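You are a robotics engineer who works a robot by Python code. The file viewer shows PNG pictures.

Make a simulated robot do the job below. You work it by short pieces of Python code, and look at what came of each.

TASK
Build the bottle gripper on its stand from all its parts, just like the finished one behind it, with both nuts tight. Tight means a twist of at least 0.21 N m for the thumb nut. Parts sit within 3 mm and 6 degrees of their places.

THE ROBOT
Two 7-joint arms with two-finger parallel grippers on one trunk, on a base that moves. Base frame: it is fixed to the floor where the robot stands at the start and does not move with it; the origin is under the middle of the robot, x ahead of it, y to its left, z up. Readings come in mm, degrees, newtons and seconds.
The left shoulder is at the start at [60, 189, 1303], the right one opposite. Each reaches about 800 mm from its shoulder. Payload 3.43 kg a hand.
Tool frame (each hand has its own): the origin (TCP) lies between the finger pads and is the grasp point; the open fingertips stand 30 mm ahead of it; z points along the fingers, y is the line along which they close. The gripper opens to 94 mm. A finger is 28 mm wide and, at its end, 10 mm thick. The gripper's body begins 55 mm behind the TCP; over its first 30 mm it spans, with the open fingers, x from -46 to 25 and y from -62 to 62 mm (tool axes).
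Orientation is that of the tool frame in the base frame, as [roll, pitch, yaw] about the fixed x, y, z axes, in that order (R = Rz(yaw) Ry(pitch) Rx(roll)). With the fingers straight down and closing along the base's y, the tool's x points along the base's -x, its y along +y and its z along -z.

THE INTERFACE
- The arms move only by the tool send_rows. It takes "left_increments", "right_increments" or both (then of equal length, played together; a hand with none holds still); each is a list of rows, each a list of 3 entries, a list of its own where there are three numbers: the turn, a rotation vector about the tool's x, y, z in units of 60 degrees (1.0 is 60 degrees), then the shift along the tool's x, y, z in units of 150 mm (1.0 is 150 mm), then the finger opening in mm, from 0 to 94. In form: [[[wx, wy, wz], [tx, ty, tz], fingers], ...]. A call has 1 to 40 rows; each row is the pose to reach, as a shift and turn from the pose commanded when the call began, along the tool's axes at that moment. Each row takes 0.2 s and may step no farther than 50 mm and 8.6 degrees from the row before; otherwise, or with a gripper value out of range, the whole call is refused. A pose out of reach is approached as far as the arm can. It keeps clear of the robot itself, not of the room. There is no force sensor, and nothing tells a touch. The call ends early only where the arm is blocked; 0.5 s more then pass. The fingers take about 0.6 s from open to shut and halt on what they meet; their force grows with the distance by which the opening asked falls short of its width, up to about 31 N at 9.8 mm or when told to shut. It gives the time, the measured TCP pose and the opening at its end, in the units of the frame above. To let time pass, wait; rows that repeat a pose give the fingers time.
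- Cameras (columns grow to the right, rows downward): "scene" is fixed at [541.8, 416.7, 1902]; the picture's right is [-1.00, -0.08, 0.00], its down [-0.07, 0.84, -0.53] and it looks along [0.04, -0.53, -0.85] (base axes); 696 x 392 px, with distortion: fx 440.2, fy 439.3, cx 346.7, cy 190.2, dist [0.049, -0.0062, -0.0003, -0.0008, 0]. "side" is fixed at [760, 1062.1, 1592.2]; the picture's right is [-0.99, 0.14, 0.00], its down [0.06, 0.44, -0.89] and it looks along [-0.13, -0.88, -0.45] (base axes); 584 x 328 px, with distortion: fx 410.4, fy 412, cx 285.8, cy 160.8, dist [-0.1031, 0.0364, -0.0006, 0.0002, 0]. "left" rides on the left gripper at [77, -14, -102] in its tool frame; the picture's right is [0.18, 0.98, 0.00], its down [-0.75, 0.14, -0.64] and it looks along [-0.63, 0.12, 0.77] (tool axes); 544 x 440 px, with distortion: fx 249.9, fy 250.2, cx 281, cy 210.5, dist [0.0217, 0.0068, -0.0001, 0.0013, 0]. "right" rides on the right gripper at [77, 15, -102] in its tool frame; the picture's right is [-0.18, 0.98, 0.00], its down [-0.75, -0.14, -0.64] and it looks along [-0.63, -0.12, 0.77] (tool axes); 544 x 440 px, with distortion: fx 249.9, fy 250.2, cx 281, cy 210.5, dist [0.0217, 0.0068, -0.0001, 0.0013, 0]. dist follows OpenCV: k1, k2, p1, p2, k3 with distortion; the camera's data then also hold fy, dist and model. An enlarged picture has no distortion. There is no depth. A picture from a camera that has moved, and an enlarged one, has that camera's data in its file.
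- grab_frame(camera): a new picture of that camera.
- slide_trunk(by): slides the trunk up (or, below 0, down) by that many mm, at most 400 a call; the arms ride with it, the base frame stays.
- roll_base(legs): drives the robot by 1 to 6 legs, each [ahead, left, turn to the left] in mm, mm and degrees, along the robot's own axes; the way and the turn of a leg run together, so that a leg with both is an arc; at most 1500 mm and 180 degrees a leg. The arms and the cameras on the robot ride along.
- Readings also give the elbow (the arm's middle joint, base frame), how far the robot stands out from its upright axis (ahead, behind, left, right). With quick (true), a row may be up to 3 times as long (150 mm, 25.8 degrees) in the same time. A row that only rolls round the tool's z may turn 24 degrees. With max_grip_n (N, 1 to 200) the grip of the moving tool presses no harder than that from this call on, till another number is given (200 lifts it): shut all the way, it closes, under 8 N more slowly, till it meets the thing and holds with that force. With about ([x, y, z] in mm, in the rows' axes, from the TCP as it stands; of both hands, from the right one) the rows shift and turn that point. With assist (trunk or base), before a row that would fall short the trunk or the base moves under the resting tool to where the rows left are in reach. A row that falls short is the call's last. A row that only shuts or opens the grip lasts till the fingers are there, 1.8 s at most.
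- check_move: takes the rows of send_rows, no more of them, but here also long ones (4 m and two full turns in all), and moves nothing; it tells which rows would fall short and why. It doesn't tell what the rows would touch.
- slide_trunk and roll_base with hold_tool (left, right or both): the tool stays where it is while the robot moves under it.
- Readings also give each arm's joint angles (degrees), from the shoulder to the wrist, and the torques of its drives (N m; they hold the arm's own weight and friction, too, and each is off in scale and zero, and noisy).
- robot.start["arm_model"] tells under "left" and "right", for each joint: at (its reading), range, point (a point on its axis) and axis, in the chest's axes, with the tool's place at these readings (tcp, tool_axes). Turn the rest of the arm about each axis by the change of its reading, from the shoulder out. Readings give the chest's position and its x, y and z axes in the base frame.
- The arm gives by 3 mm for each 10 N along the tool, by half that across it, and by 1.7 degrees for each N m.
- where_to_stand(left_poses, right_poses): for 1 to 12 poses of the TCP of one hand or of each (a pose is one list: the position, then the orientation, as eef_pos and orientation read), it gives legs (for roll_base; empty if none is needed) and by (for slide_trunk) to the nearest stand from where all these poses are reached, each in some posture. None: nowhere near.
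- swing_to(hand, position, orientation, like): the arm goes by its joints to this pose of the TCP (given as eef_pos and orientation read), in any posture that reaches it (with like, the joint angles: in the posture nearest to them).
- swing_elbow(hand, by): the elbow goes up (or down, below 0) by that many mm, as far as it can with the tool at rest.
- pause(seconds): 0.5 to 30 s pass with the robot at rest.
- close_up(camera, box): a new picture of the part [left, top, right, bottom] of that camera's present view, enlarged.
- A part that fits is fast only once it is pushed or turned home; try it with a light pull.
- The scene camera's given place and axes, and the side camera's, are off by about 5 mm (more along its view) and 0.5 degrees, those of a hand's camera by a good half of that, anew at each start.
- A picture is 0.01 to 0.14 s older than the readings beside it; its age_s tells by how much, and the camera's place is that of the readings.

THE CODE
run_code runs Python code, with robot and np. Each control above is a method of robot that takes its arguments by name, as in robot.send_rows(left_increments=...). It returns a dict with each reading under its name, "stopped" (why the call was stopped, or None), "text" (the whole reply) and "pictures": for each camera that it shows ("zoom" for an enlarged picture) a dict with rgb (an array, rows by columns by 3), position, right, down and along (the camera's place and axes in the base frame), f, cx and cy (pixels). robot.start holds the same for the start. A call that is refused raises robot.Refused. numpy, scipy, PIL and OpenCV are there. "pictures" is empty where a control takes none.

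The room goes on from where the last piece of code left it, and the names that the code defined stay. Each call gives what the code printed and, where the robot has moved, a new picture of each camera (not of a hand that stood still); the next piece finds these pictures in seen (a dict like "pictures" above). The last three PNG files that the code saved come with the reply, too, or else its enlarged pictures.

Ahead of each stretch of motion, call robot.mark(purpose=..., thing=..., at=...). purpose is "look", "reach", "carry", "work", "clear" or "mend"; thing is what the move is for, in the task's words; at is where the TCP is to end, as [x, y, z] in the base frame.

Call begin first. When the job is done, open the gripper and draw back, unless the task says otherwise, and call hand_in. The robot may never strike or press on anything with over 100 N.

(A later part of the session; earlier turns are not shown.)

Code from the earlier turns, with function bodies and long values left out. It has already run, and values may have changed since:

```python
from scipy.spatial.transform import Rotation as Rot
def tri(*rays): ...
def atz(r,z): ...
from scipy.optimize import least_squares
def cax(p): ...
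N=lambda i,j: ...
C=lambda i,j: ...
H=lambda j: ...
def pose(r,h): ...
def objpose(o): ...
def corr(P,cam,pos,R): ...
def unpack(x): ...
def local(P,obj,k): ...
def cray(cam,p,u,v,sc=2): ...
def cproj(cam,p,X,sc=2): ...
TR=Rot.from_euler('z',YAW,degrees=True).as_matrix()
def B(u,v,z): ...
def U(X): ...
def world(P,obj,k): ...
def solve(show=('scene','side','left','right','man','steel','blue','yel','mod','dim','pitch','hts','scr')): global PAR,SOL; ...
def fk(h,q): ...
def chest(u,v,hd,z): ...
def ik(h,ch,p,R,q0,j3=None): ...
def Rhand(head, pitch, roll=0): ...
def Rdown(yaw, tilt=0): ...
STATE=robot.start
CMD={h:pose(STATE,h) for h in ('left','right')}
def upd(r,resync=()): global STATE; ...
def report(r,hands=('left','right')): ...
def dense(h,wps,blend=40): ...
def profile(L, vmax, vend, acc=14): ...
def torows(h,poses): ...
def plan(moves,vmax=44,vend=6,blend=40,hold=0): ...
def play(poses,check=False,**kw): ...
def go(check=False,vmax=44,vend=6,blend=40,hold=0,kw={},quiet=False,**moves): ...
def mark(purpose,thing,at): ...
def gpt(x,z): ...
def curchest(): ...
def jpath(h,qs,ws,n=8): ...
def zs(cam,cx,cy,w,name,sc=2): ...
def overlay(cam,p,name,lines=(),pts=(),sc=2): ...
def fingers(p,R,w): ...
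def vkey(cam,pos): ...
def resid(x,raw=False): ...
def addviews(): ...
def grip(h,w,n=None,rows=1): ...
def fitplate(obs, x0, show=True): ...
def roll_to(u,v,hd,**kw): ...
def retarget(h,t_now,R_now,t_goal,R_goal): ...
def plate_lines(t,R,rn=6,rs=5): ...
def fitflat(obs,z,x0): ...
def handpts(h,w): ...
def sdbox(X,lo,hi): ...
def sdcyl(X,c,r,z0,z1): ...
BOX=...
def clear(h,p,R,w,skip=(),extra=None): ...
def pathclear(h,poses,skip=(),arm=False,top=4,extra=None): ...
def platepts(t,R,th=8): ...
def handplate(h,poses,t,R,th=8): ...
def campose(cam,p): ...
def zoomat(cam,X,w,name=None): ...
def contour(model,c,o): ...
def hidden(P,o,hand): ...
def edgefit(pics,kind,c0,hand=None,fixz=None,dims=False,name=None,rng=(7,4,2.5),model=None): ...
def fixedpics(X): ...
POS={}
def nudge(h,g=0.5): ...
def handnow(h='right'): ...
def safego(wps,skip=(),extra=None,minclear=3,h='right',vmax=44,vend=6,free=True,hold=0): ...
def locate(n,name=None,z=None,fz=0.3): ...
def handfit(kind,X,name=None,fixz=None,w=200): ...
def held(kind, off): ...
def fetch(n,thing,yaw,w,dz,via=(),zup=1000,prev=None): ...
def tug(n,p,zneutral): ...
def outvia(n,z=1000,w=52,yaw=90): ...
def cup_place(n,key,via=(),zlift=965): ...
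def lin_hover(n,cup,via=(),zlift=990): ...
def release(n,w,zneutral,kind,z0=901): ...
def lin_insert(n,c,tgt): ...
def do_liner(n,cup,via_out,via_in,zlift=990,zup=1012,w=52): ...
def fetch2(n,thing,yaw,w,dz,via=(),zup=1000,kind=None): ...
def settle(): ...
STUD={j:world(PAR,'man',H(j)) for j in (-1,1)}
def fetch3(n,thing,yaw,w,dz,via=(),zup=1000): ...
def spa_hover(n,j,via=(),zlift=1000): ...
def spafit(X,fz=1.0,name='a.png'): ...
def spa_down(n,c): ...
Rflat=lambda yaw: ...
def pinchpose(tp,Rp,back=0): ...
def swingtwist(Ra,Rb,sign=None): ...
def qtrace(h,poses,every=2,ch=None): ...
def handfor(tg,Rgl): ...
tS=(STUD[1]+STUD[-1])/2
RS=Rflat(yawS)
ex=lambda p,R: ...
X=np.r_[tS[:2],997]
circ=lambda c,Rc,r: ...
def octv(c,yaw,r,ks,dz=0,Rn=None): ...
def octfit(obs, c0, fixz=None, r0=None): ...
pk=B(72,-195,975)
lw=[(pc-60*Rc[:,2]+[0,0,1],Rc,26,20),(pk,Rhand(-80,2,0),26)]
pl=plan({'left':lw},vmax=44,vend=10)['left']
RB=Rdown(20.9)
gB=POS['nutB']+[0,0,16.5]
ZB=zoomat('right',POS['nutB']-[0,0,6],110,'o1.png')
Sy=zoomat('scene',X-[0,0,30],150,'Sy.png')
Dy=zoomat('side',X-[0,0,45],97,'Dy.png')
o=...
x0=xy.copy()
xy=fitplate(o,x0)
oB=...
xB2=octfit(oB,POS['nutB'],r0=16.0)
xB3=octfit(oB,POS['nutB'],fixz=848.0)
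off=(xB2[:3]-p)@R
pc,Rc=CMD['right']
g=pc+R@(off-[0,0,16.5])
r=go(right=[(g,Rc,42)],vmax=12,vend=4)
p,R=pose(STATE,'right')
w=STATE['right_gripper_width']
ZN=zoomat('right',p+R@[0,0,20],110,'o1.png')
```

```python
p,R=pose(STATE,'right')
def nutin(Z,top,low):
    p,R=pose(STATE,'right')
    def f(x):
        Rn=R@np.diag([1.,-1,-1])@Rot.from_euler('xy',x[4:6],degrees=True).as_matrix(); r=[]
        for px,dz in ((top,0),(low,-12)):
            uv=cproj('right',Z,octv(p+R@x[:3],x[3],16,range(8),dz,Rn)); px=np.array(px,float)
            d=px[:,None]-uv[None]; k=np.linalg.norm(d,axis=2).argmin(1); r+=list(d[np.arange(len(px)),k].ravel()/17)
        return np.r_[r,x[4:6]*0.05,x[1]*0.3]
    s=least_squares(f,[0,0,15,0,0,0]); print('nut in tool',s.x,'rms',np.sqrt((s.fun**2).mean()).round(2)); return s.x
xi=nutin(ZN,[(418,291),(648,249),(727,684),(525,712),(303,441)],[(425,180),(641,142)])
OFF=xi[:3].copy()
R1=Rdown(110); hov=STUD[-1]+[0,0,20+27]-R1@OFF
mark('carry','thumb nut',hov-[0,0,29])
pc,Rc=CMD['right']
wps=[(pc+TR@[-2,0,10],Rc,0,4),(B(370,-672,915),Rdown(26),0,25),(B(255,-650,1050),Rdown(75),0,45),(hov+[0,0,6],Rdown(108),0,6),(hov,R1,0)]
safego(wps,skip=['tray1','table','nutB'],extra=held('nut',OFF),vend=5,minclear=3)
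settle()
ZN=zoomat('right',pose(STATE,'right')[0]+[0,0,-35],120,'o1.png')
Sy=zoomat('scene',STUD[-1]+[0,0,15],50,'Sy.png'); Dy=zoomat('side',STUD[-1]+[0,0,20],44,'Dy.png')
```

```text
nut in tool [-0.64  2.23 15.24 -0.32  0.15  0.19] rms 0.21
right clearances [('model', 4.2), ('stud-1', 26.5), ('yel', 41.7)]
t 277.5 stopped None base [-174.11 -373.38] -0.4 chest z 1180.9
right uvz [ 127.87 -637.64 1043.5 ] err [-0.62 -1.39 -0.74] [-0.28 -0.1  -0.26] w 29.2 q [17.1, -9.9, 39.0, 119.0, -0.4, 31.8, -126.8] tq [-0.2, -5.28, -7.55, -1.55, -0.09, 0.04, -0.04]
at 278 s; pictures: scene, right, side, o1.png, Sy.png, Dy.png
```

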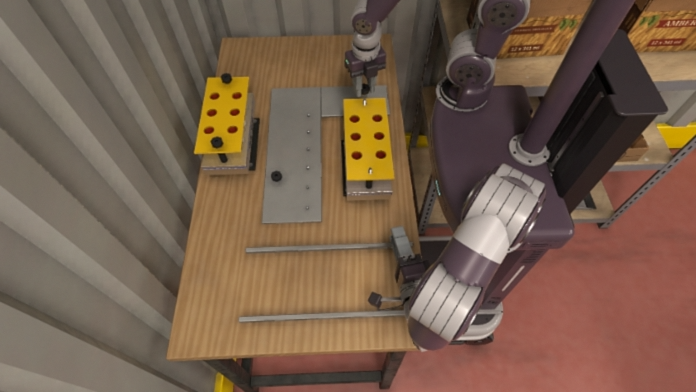

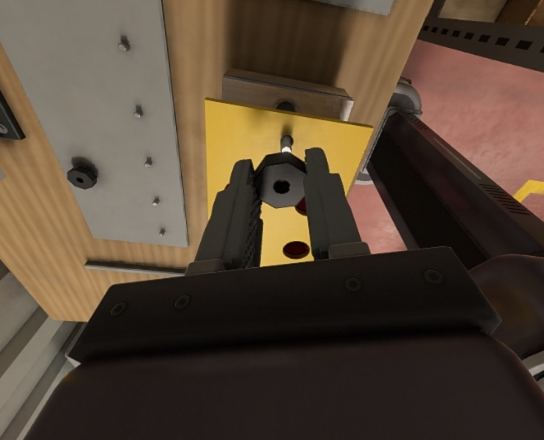

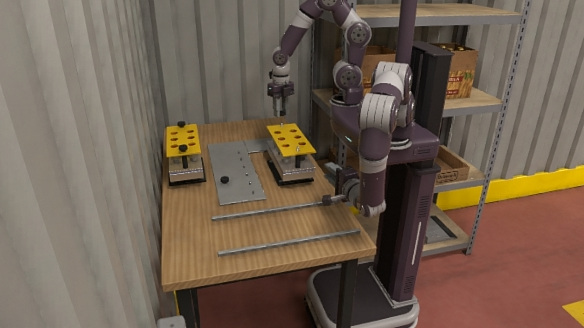

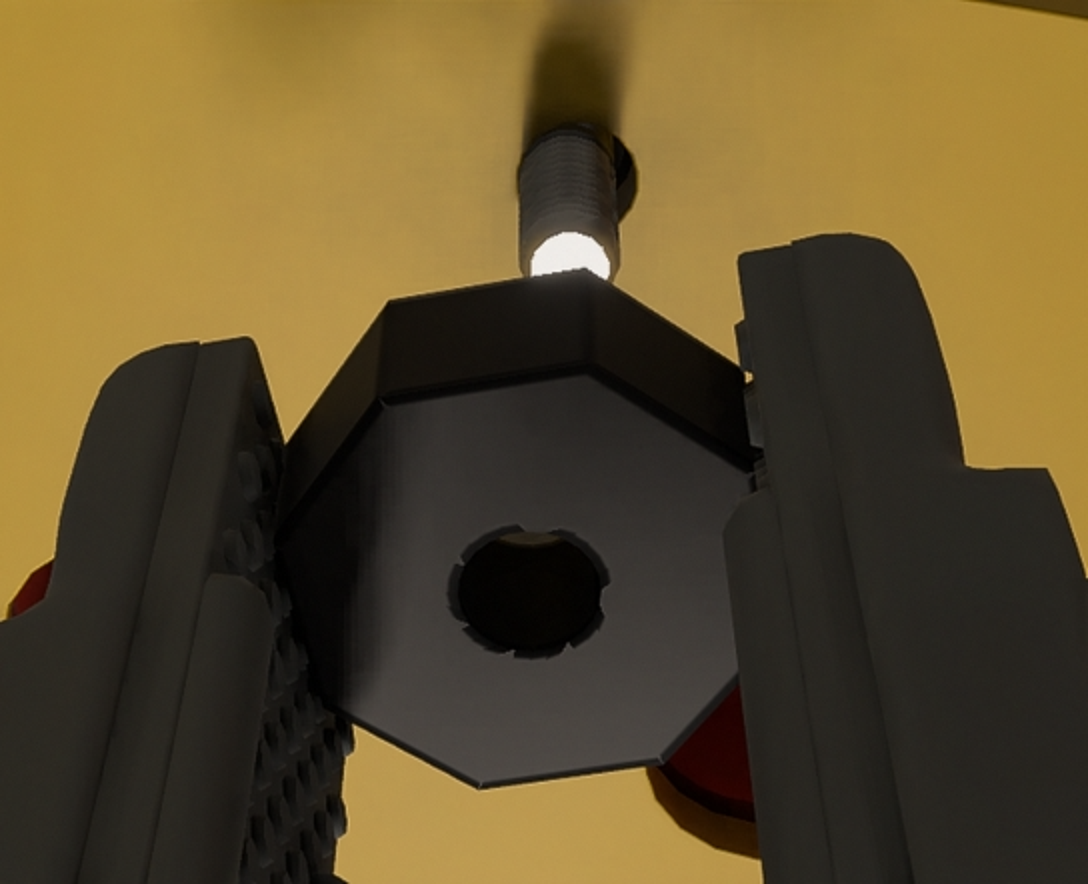

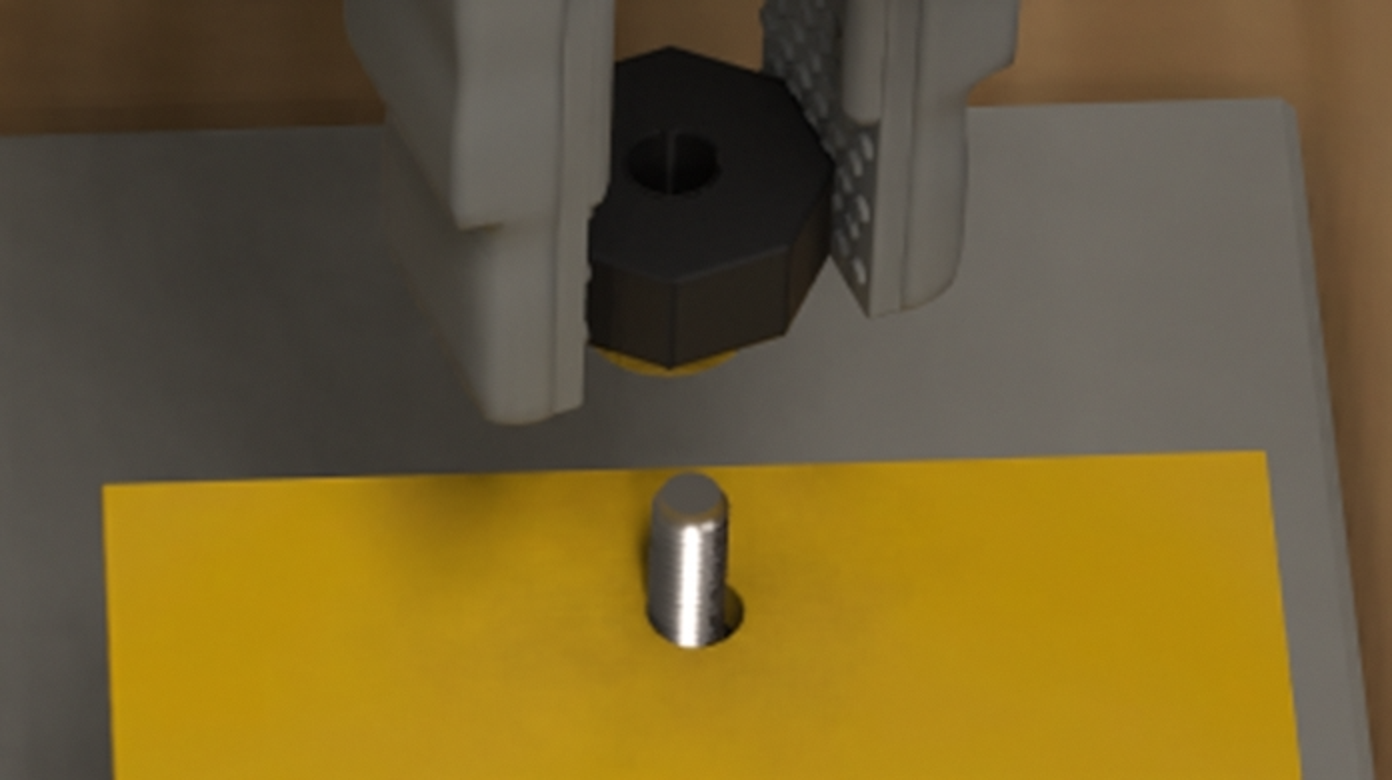

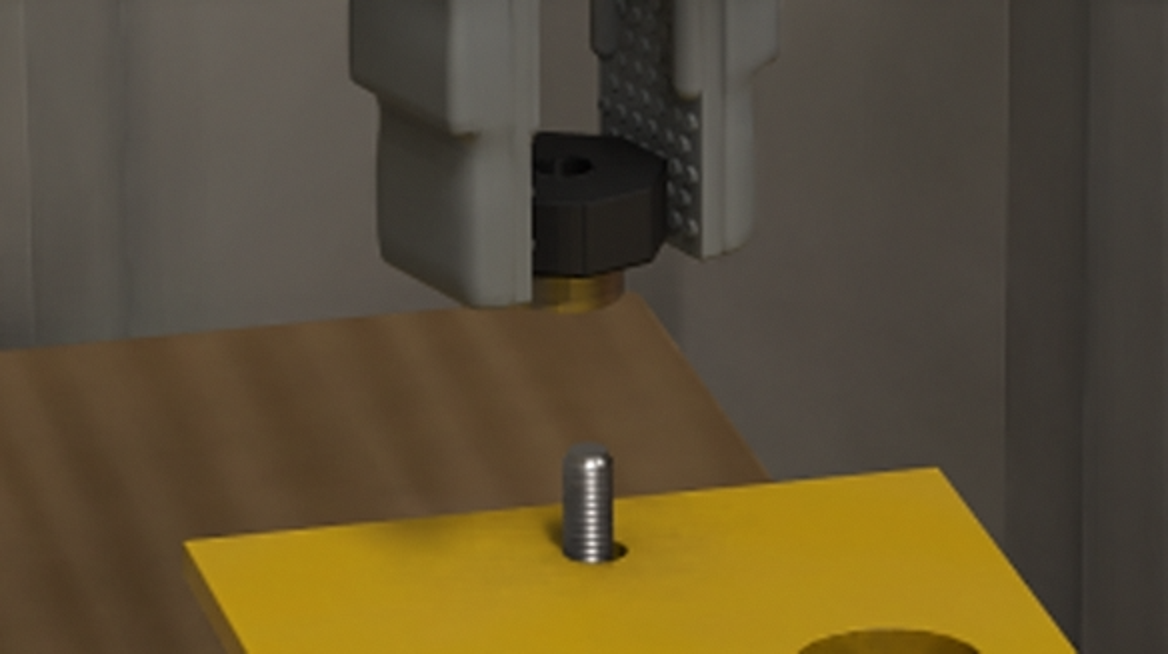

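```python
p,R=pose(STATE,'right')
xi=nutin(ZN,[(383,403),(593,364),(663,765),(481,789),(276,543)],[(388,300),(585,268)])
Ps=atz(cray('right',ZN,570,265),982); print('stud in tool',(Ps-p)@R,'nut axis to stud (uv)',(Ps-(p+R@(xi[:3]+[0,0,46])))@TR)
oF=[('scene',Sy,2,[(669,46),(785,80),(836,166),(790,245),(673,279)],[(672,369),(785,334)]),('side',Dy,2,[(582,205),(666,160)],[(582,277),(652,262)])]
xF=octfit(oF,p+R@OFF,r0=16)
Xh,e=tri(cray('scene',Sy,672,163),cray('side',Dy,562,165)); Xs,e2=tri(cray('scene',Sy,689,494),cray('side',Dy,588,451))
print('hole',U(Xh),e,'stud',U(Xs),e2,'nut(fixed cams) in tool',(xF[:3]-p)@R,(Xh-p)@R)
w=STATE['right_gripper_width']
lines=[[p+R@[x,s*(w/2+y),30] for x,y in ((-14,0),(14,0),(14,10),(-14,10),(-14,0))] for s in (-1,1)]
overlay('scene',Sy,'o1.png',lines); overlay('right',ZN,'o2.png',lines); overlay('side',Dy,'o3.png',lines)
```

```text
nut in tool [-0.26 -0.9  17.47 -0.36  0.68 -0.11] rms 0.12
stud in tool [-0.94  2.04 61.5 ] nut axis to stud (uv) [-3.   -0.34  1.97]
uvz [ 129.47 -636.77 1027.56] flat normal 19.7 r 15.99 head h 11.61 rms mm 0.19
hole [ 129.53 -635.94 1028.31] 0.10932527584319315 stud [ 126.17 -636.31  982.06] 0.2761941293886647 nut(fixed cams) in tool [-0.36 -1.79 15.94] [-1.12 -2.14 15.19]
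at 278 s; pictures: o1.png, o2.png, o3.png
```

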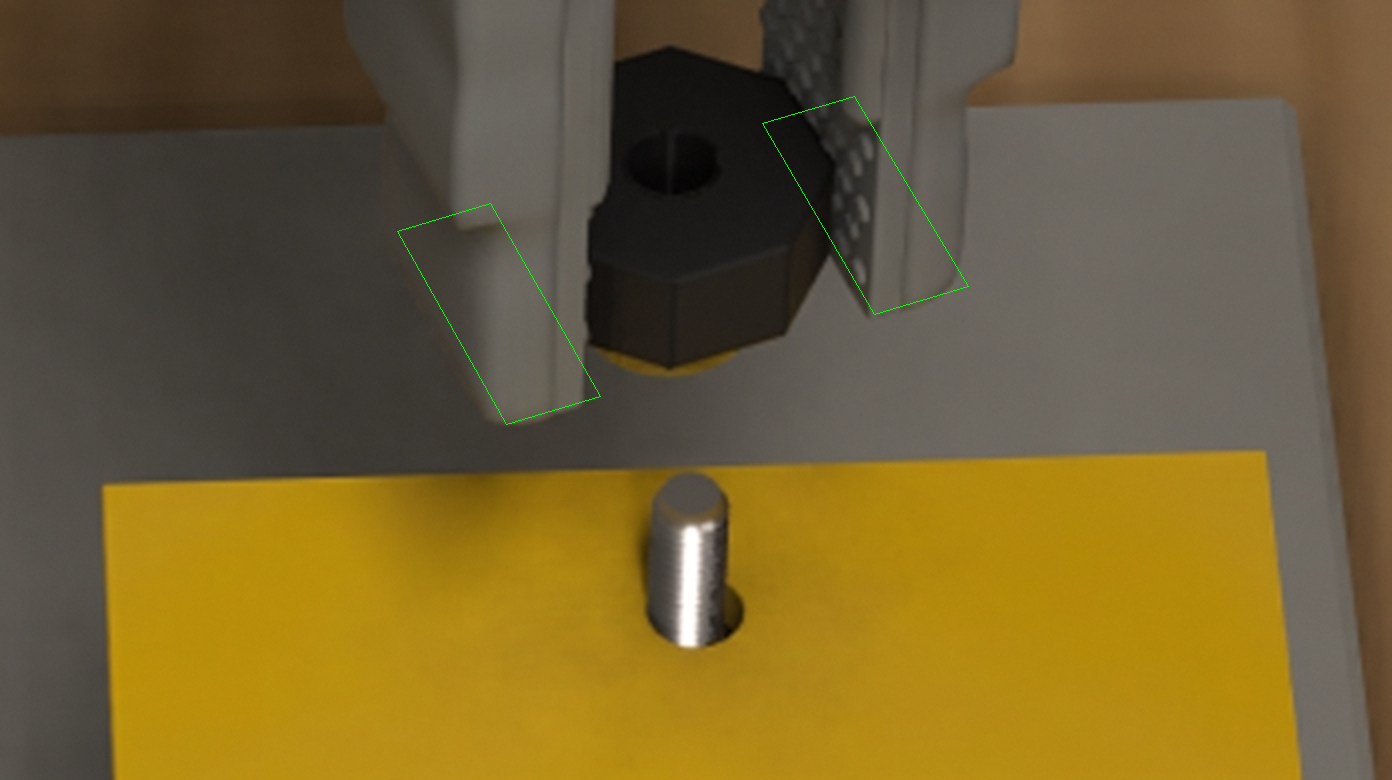

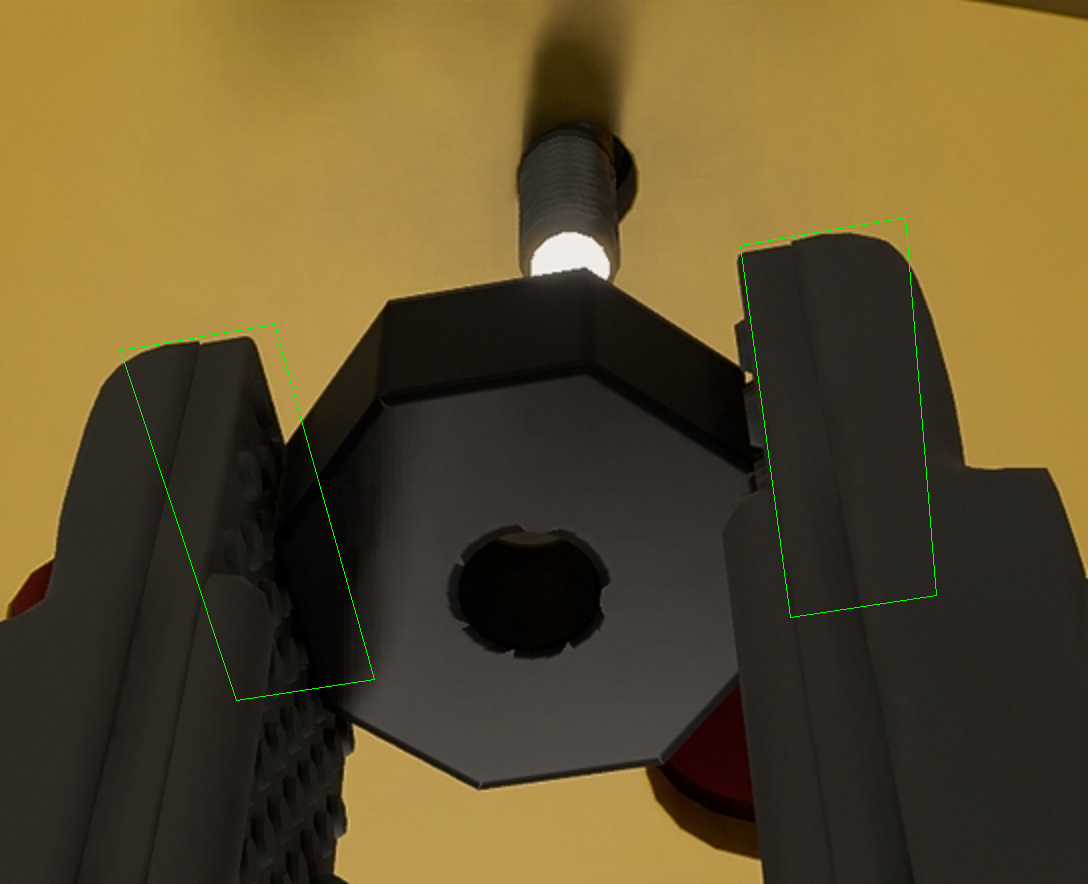

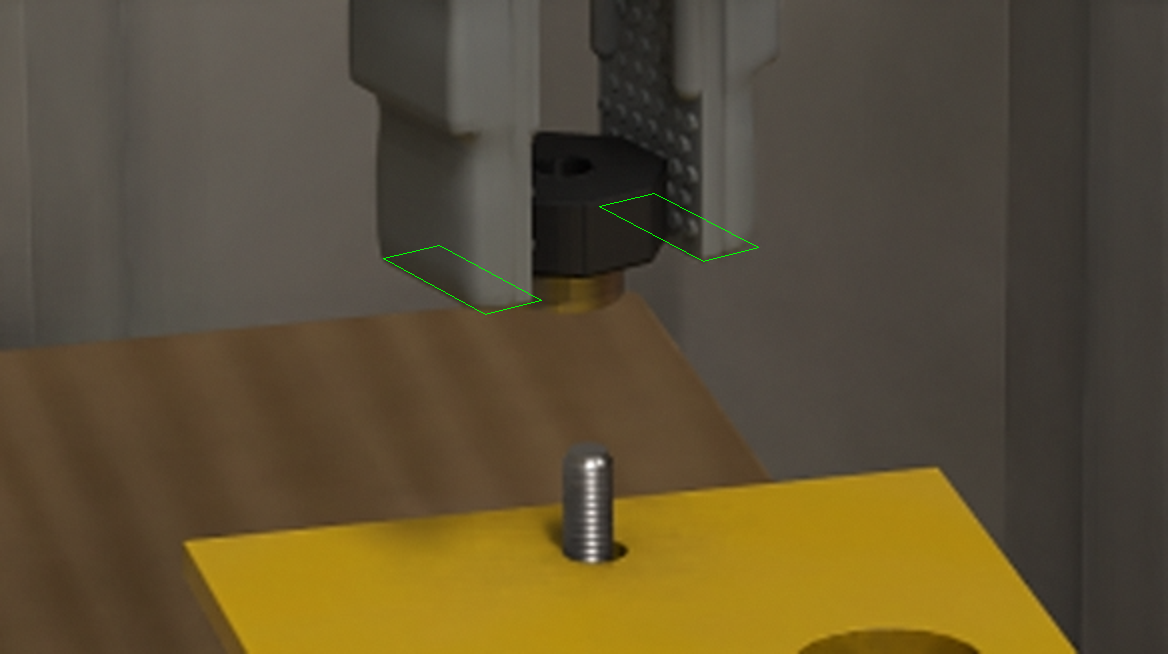

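```python
gf=robot.grab_frame(camera='right'); print([k for k in gf.keys()])
pc,Rc=CMD['right']
r=go(right=[(pc+TR@[-3.0,-0.1,-12],Rc,0,5),(pc+TR@[-3.0,-0.1,-23.7],Rc,0)],vmax=10,vend=3)
settle()
ZN=zoomat('right',pose(STATE,'right')[0]+[0,0,-35],120,'o1.png')
Sy=zoomat('scene',STUD[-1]+[0,0,10],50,'Sy.png'); Dy=zoomat('side',STUD[-1]+[0,0,10],30,'Dy.png')
```

```text
['stopped', 'text', 'taken', 'pictures']
t 278.7 stopped None base [-174.11 -373.38] -0.4 chest z 1185.4
right uvz [ 125.75 -636.79 1020.8 ] err [0.57 0.25 0.63] [-0.14 -0.05 -0.13] w 29.2 q [17.3, -7.0, 41.7, 119.3, -0.5, 25.7, -126.9] tq [-0.28, -5.53, -7.19, -1.23, -0.11, -0.06, -0.06]
at 279 s; pictures: scene, right, side, o1.png, Sy.png, Dy.png
```

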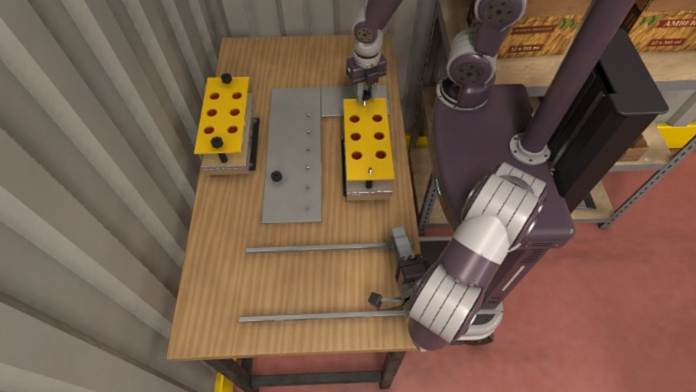

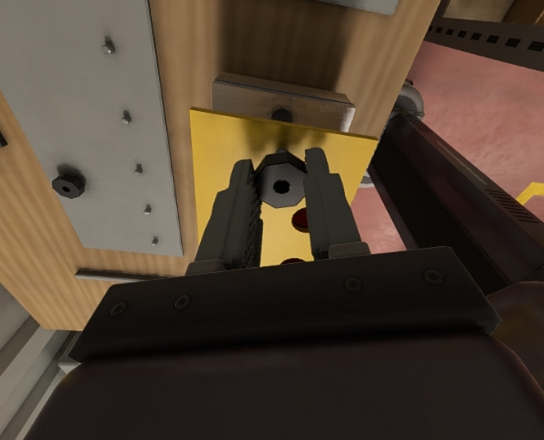

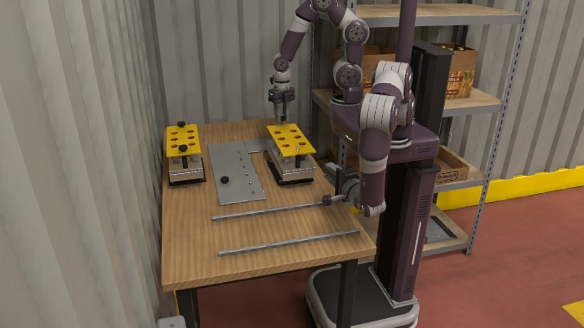

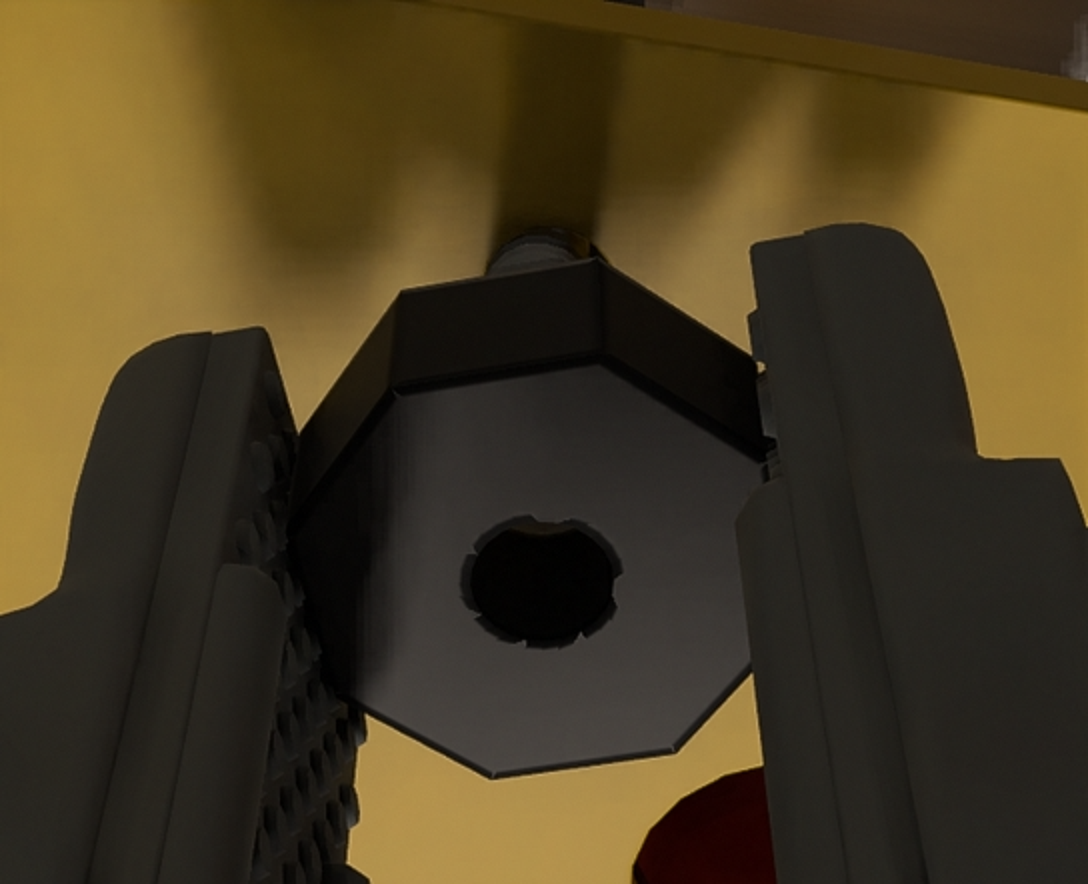

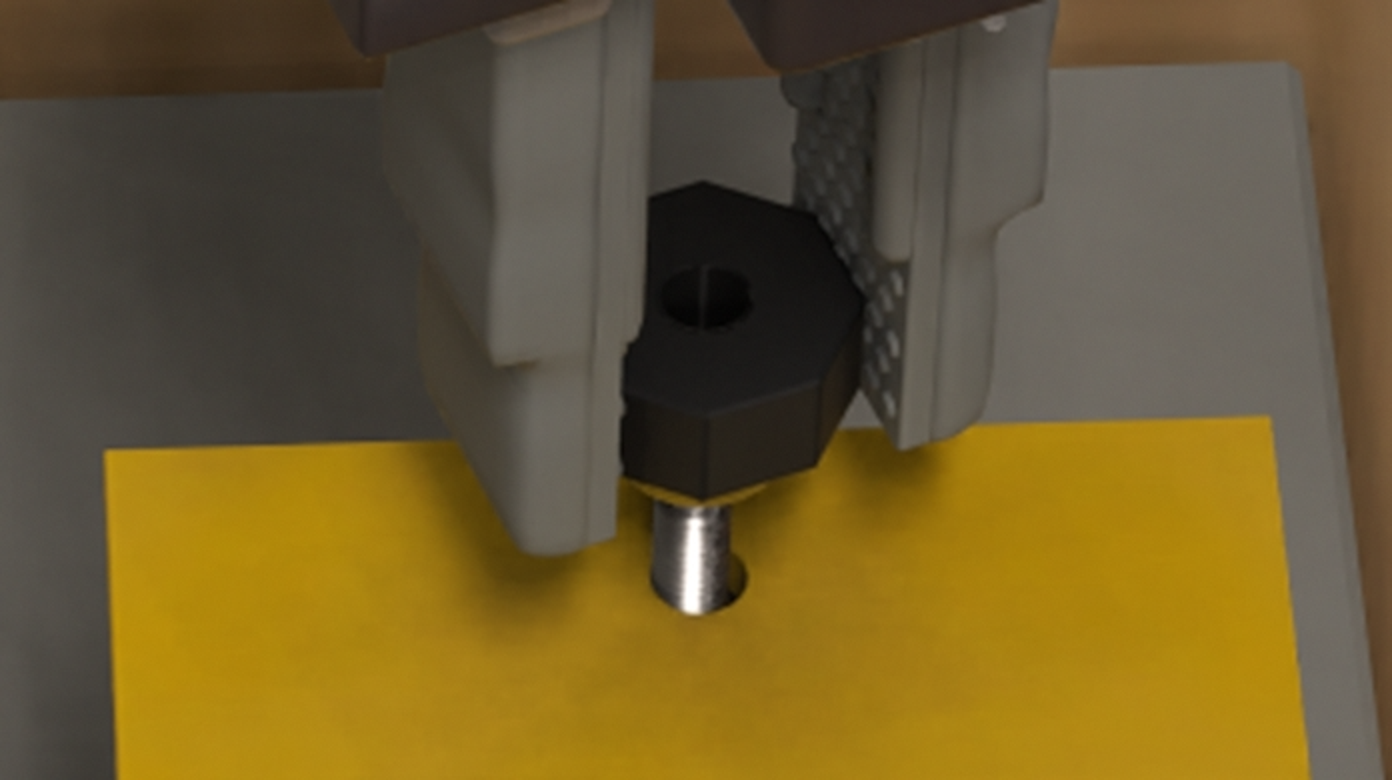

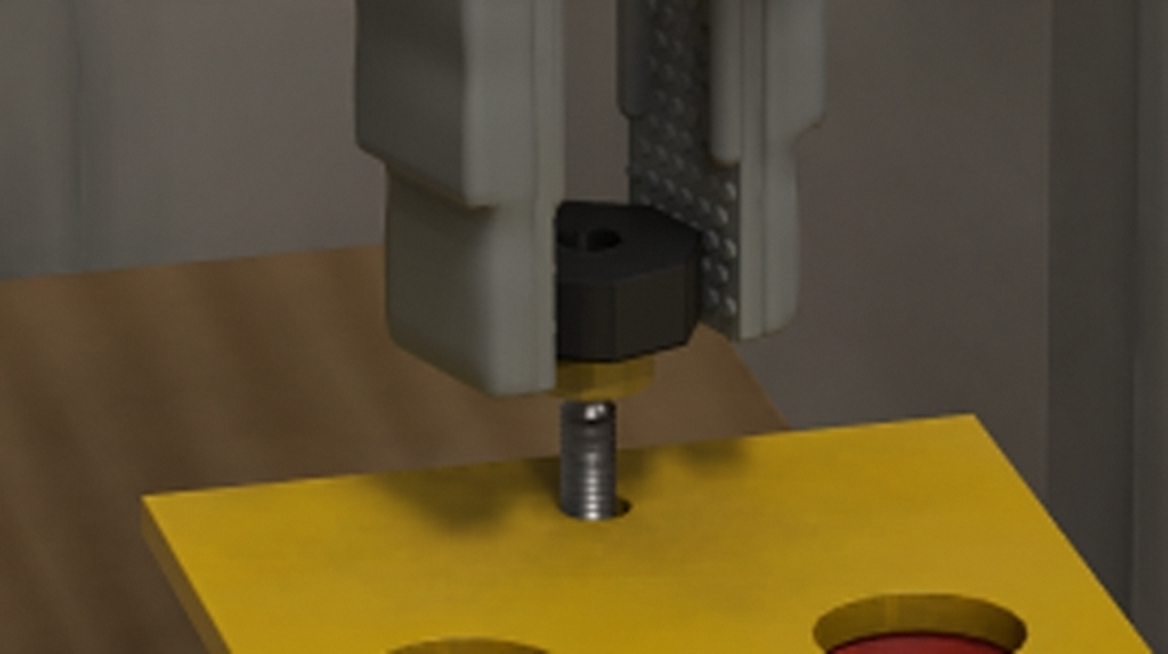

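```python
oF=[('scene',Sy,2,[(702,180),(816,214),(866,299),(821,378),(706,413)],[(705,500),(816,466)]),('side',Dy,2,[(613,285),(702,235)],[(613,363),(686,344)])]
xF=octfit(oF,STUD[-1]+[0,0,22],r0=16)
Xh,e=tri(cray('scene',Sy,706,298),cray('side',Dy,590,239)); print('hole',U(Xh),e,'stud',U(STUD[-1]))
# the stud's foot, for the relative offset across the lines of sight
for cam,Z,px in (('scene',Sy,(693,578)),('side',Dy,(588,507))): print(cam,cproj(cam,Z,STUD[-1]-[0,0,16.4]),px)
print(cproj('right',ZN,np.array([STUD[-1]-[0,0,16.4]])))
xi=nutin(ZN,[(395,392),(605,353),(676,753),(493,778),(288,532)],[(400,290),(597,257)])
print(STATE['text'])
```

```text
uvz [ 125.76 -636.86 1004.11] flat normal 20.3 r 15.98 head h 11.48 rms mm 0.2
hole [ 125.7  -635.74 1005.13] 0.06270952032232119 stud [ 126.17 -636.4   982.  ]
scene [690.13 574.11] (693, 578)
side [587.44 506.45] (588, 507)
[537.92 304.52]
nut in tool [ 0.58  0.07 17.28 -0.42  0.71  0.02] rms 0.09
t: 278.7
left_eef_pos: [456.7, -28.6, 975.6]
left_orientation: [91.7, -0.4, 16.7]
left_gripper_width: 26.4
left_joint angles: [52.6, 46.3, 46.3, 101.6, -130.8, -78.9, -101.1]
left_joint torques: [-0.26, -10.36, -3.92, 1.51, -0.28, -1.12, -0.04]
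left_elbow: [415.3, 193.0, 1254.7]
right_eef_pos: [560.1, -462.3, 1020.8]
right_orientation: [-180.0, -0.3, -63.8]
right_gripper_width: 29.2
right_joint angles: [17.3, -7.0, 41.7, 119.3, -0.5, 25.7, -126.9]
right_joint torques: [-0.28, -5.53, -7.19, -1.23, -0.11, -0.06, -0.06]
right_elbow: [411.3, -432.4, 1455.3]
right joints allow a turn about the tool's z of: [300.0, -40.0]
trunk travel left (down, up): [-754.0, 236.0]
robot x, y, heading: [232.5, -234.3, 6.1]
stands out: [353.0, 249.0, 476.0, 365.0]
chest position: [234.7, -231.8, 1185.4]
chest axes: [[0.9943, 0.1071, -0.0007], [-0.1071, 0.9943, -0.0005], [0.0007, 0.0006, 1.0]]
at 279 s; pictures: none, as the robot has not moved
```

```python
pc,Rc=CMD['right']
r=go(right=[(pc+TR@[0.3,0,-5.5],Rc,0)],vmax=3,vend=2.5)
settle()
def nutpics(j,n='a'):
    S_=zoomat('scene',STUD[j]+[0,0,10],50,f'S{n}.png'); D_=zoomat('side',STUD[j]+[0,0,10],30,f'D{n}.png'); return S_,D_
Sy,Dy=nutpics(-1)
ZN=zs('right',283,172,120,'o1.png')
```

```text
t 279.5 stopped None base [-174.11 -373.38] -0.4 chest z 1185.4
right uvz [ 128.04 -636.14 1012.9 ] err [ 2.56  0.89 -1.77] [-0.14 -0.05 -0.13] w 29.2 q [17.3, -6.1, 42.5, 119.0, -0.5, 24.5, -126.9] tq [-0.08, -5.82, -7.42, -1.45, -0.14, -0.02, -0.06]
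at 280 s; pictures: scene, right, side, Sa.png, Da.png, o1.png
```

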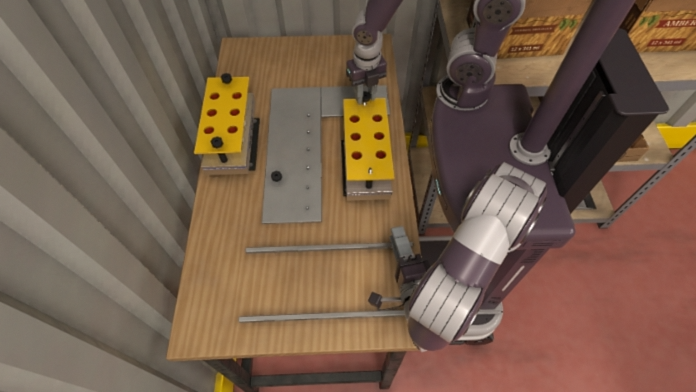

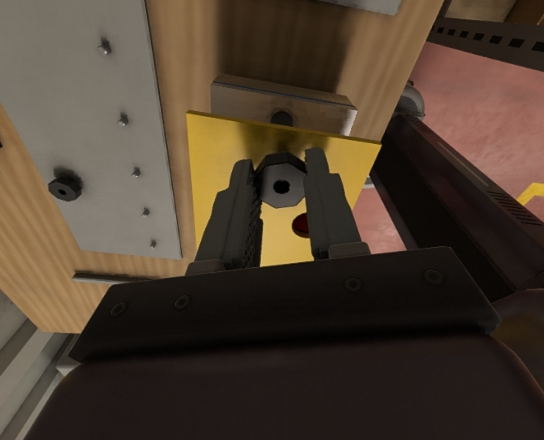

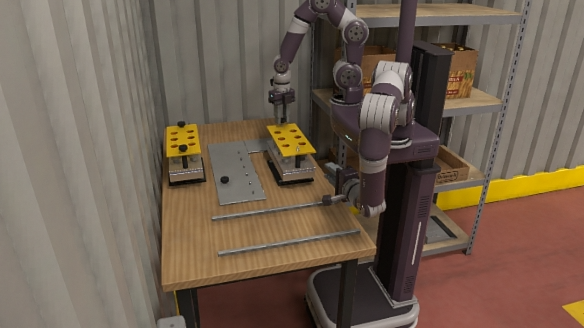

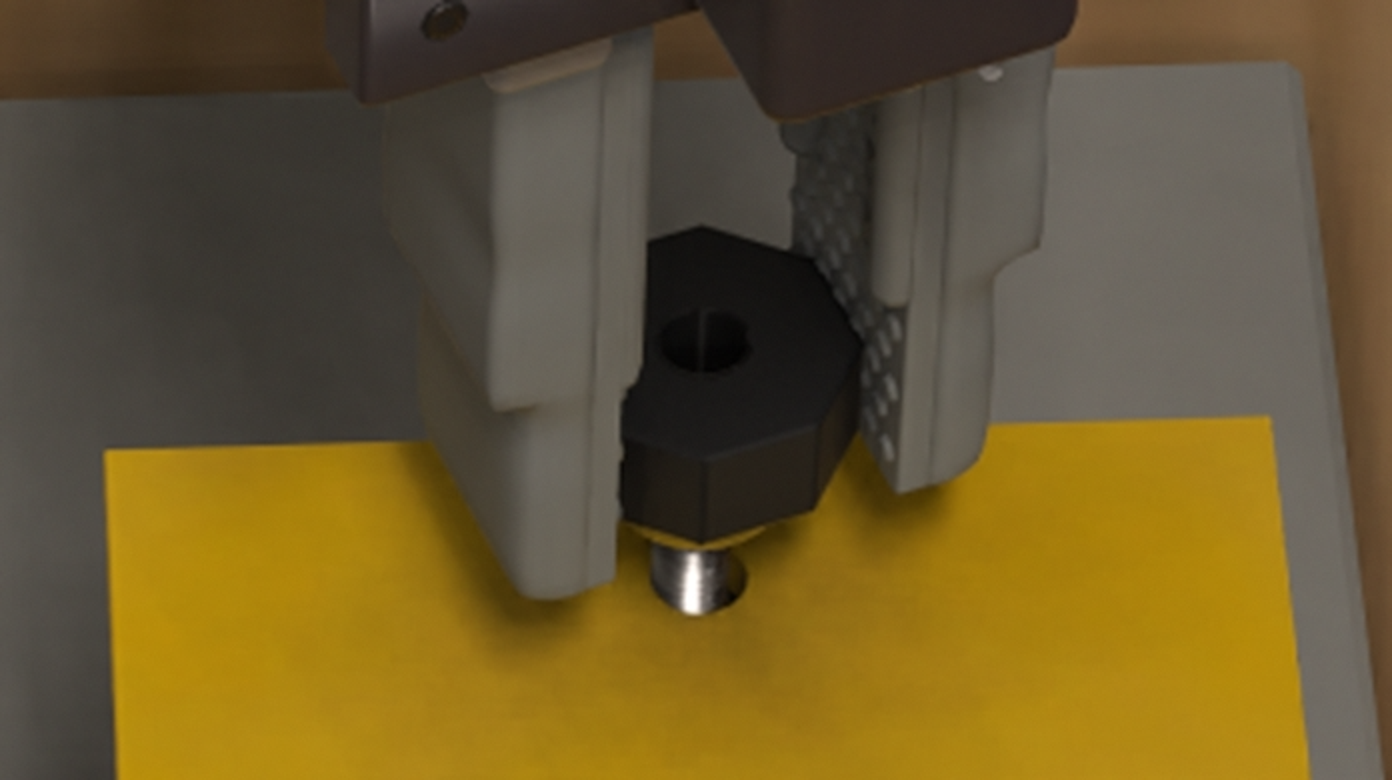

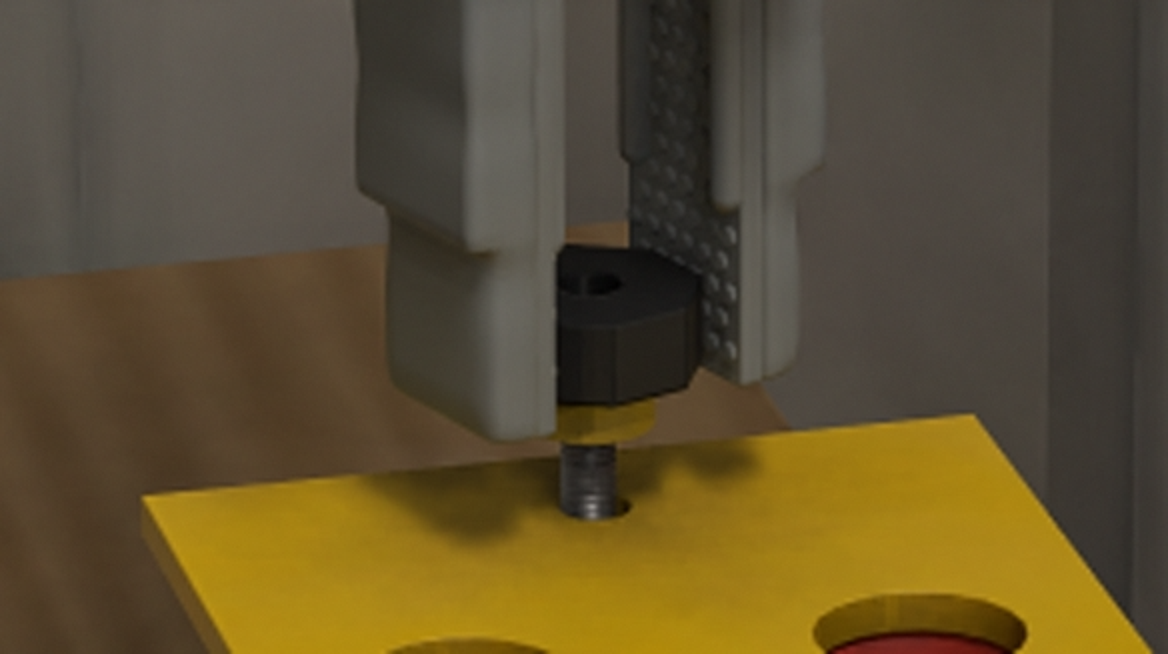

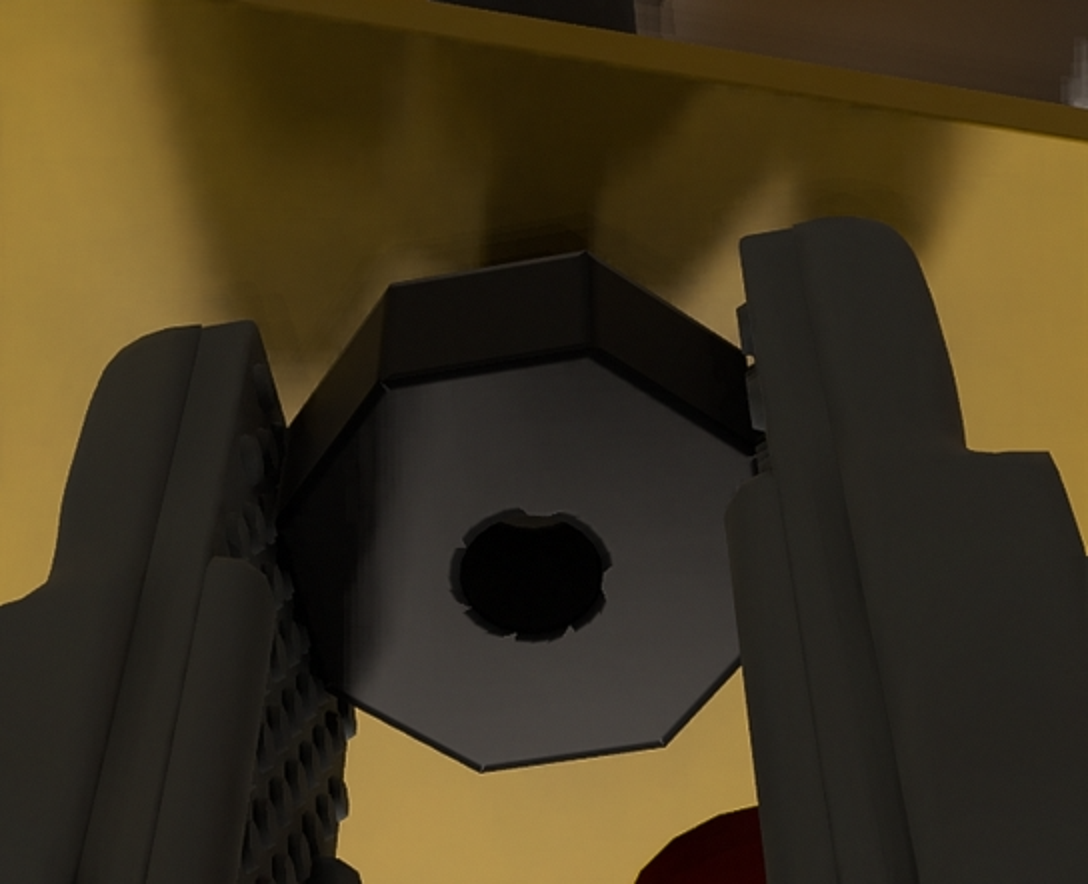

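```python
import cv2
def shiftpx(A,Bp,box,s=25):
    a=np.asarray(A['rgb']).astype(np.float32); b=np.asarray(Bp['rgb']).astype(np.float32); x0,y0,x1,y1=[v//2 for v in box]
    a=cv2.GaussianBlur(a,(0,0),1); b=cv2.GaussianBlur(b,(0,0),1)
    m=cv2.matchTemplate(b[y0-s:y1+s,x0-s:x1+s],a[y0:y1,x0:x1],cv2.TM_CCOEFF_NORMED); iy,ix=np.unravel_index(m.argmax(),m.shape)
    sub=lambda l,c,r:(l-r)/(2*(l-2*c+r))
    return 2*(ix-s+sub(*m[iy,ix-1:ix+2])),2*(iy-s+sub(*m[iy-1:iy+2,ix])),m.max()
ppm=(cproj('side',Dy,STUD[-1]-[0,0,1])-cproj('side',Dy,STUD[-1]))[1]; print('px/mm',ppm)
pc,Rc=CMD['right']; D0_=Dy
r=go(right=[(pc+[0,0,-3.5],Rc,0)],vmax=2,vend=2)
settle()
Sy,Dy=nutpics(-1)
s=shiftpx(D0_,Dy,(565,260,690,430)); print('nut down',s[1]/ppm,s)
s=shiftpx(D0_,Dy,(420,200,550,400)); print('finger down',s[1]/ppm,s)
```

```text
px/mm 6.78596175431835
t 280.2 stopped None base [-174.11 -373.38] -0.4 chest z 1185.4
right uvz [ 124.96 -634.89 1012.4 ] err [-0.52  2.15  1.23] [-0.17  0.04 -0.13] w 29.2 q [17.2, -5.7, 42.8, 118.8, -0.5, 24.0, -126.7] tq [-0.25, -5.91, -7.26, -1.41, -0.09, -0.07, -0.07]
nut down 3.0241950779257776 (np.float64(-0.819938063621521), np.float64(20.52207213640213), np.float32(0.98247397))
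finger down 3.2246470902768696 (np.float64(-1.4150540828704834), np.float64(21.88233182579279), np.float32(0.9986953))
at 280 s; pictures: scene, side, Sa.png, Da.png
```

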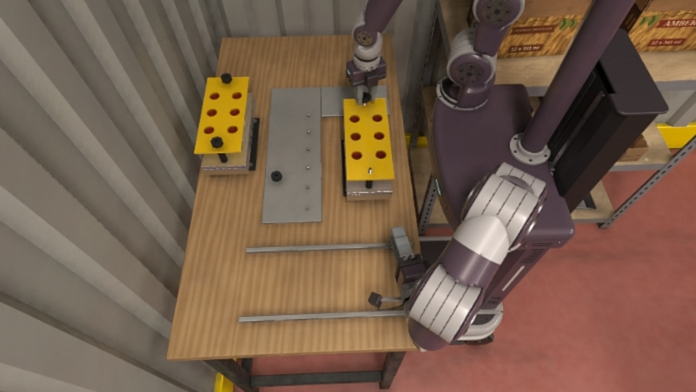

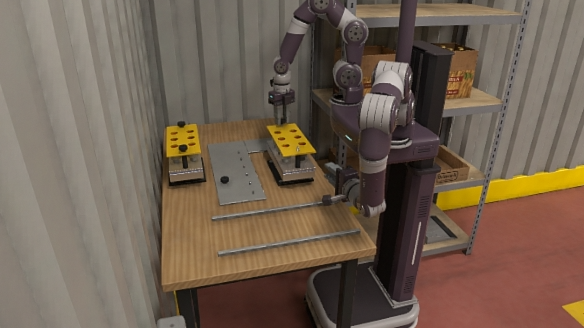

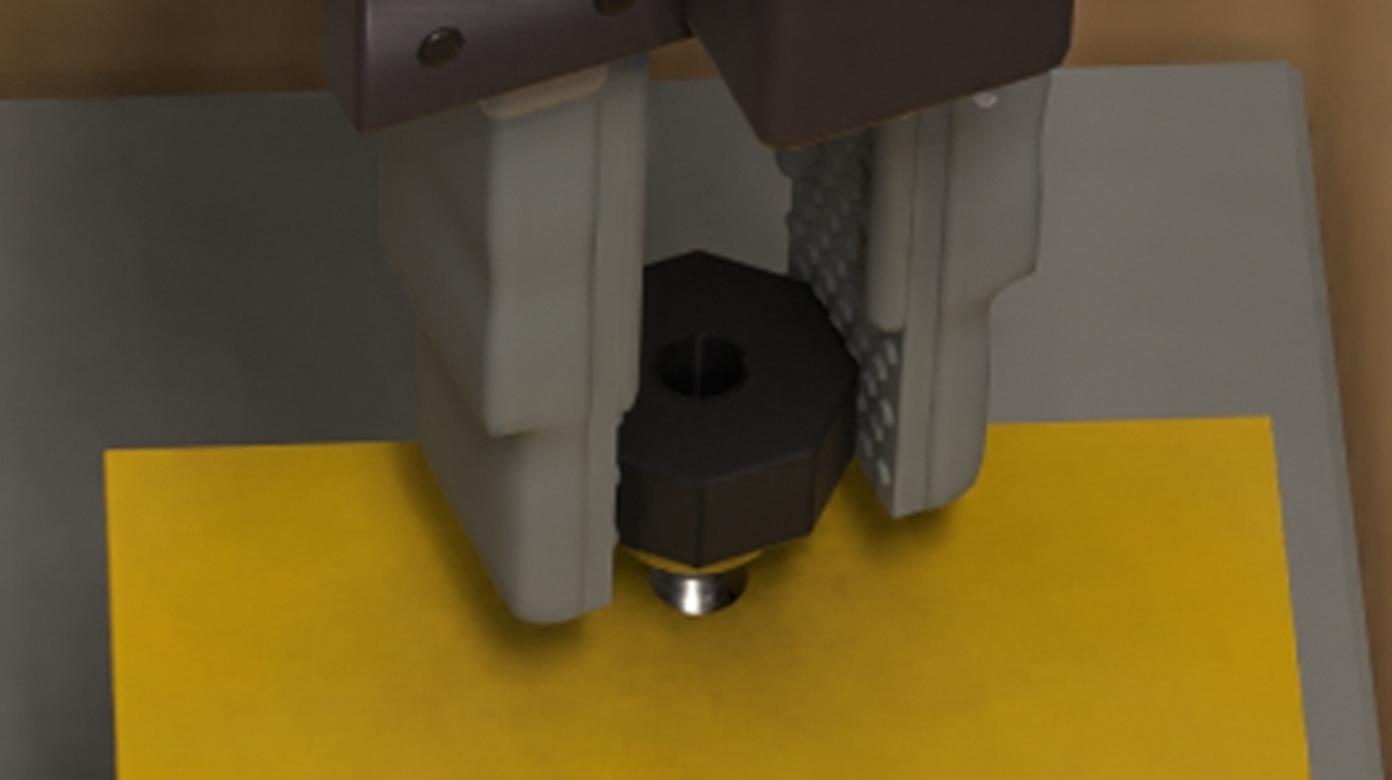

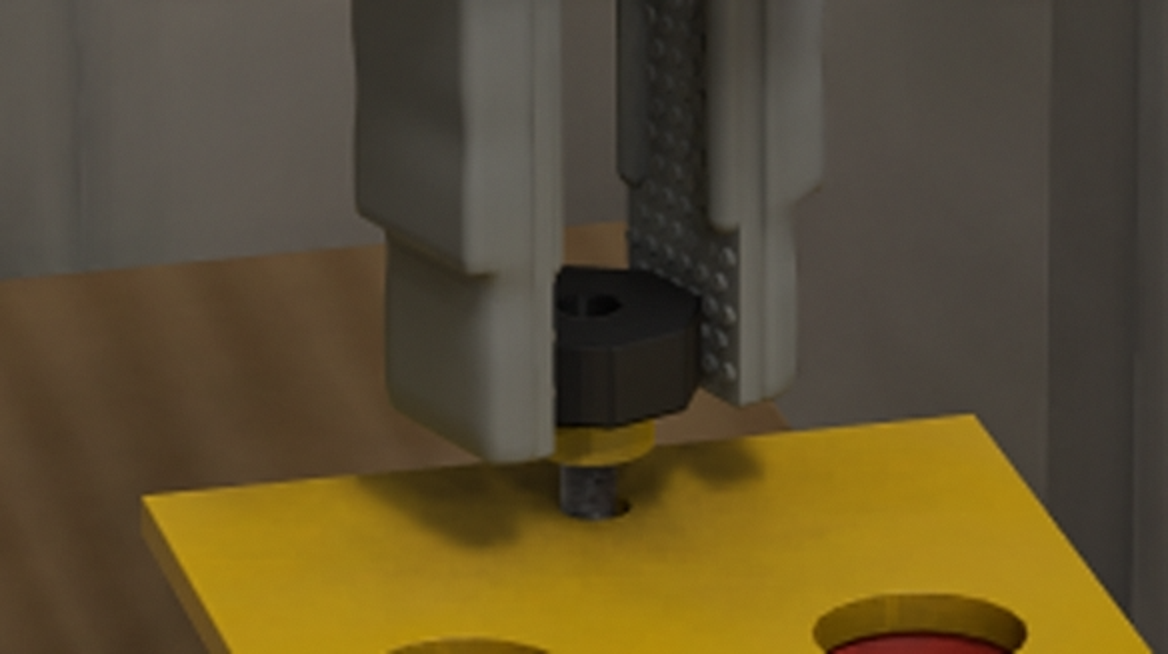

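```python
pc,Rc=CMD['right']; D0_=Dy
r=go(right=[(pc+[0,0,-4],Rc,0)],vmax=2,vend=2)
settle()
Sy,Dy=nutpics(-1)
s=shiftpx(D0_,Dy,(565,280,690,450)); print('nut down',s[1]/ppm,s)
s=shiftpx(D0_,Dy,(420,220,550,420)); print('finger down',s[1]/ppm,s)
```

```text
t 281.0 stopped None base [-174.11 -373.38] -0.4 chest z 1185.3
right uvz [ 125.91 -636.31 1006.4 ] err [ 0.43  0.73 -0.77] [-0.14 -0.05 -0.13] w 29.3 q [17.2, -5.2, 43.4, 118.6, -0.5, 23.0, -126.8] tq [-0.54, -5.69, -7.86, -1.87, -0.17, 0.02, 0.0]
nut down 4.928010669528228 (np.float64(-6.836852967739105), np.float64(33.44129192829132), np.float32(0.88191247))
finger down 4.7719287253694 (np.float64(-0.9477536082267761), np.float64(32.382125824689865), np.float32(0.99764407))
at 281 s; pictures: scene, right, side, Sa.png, Da.png
```

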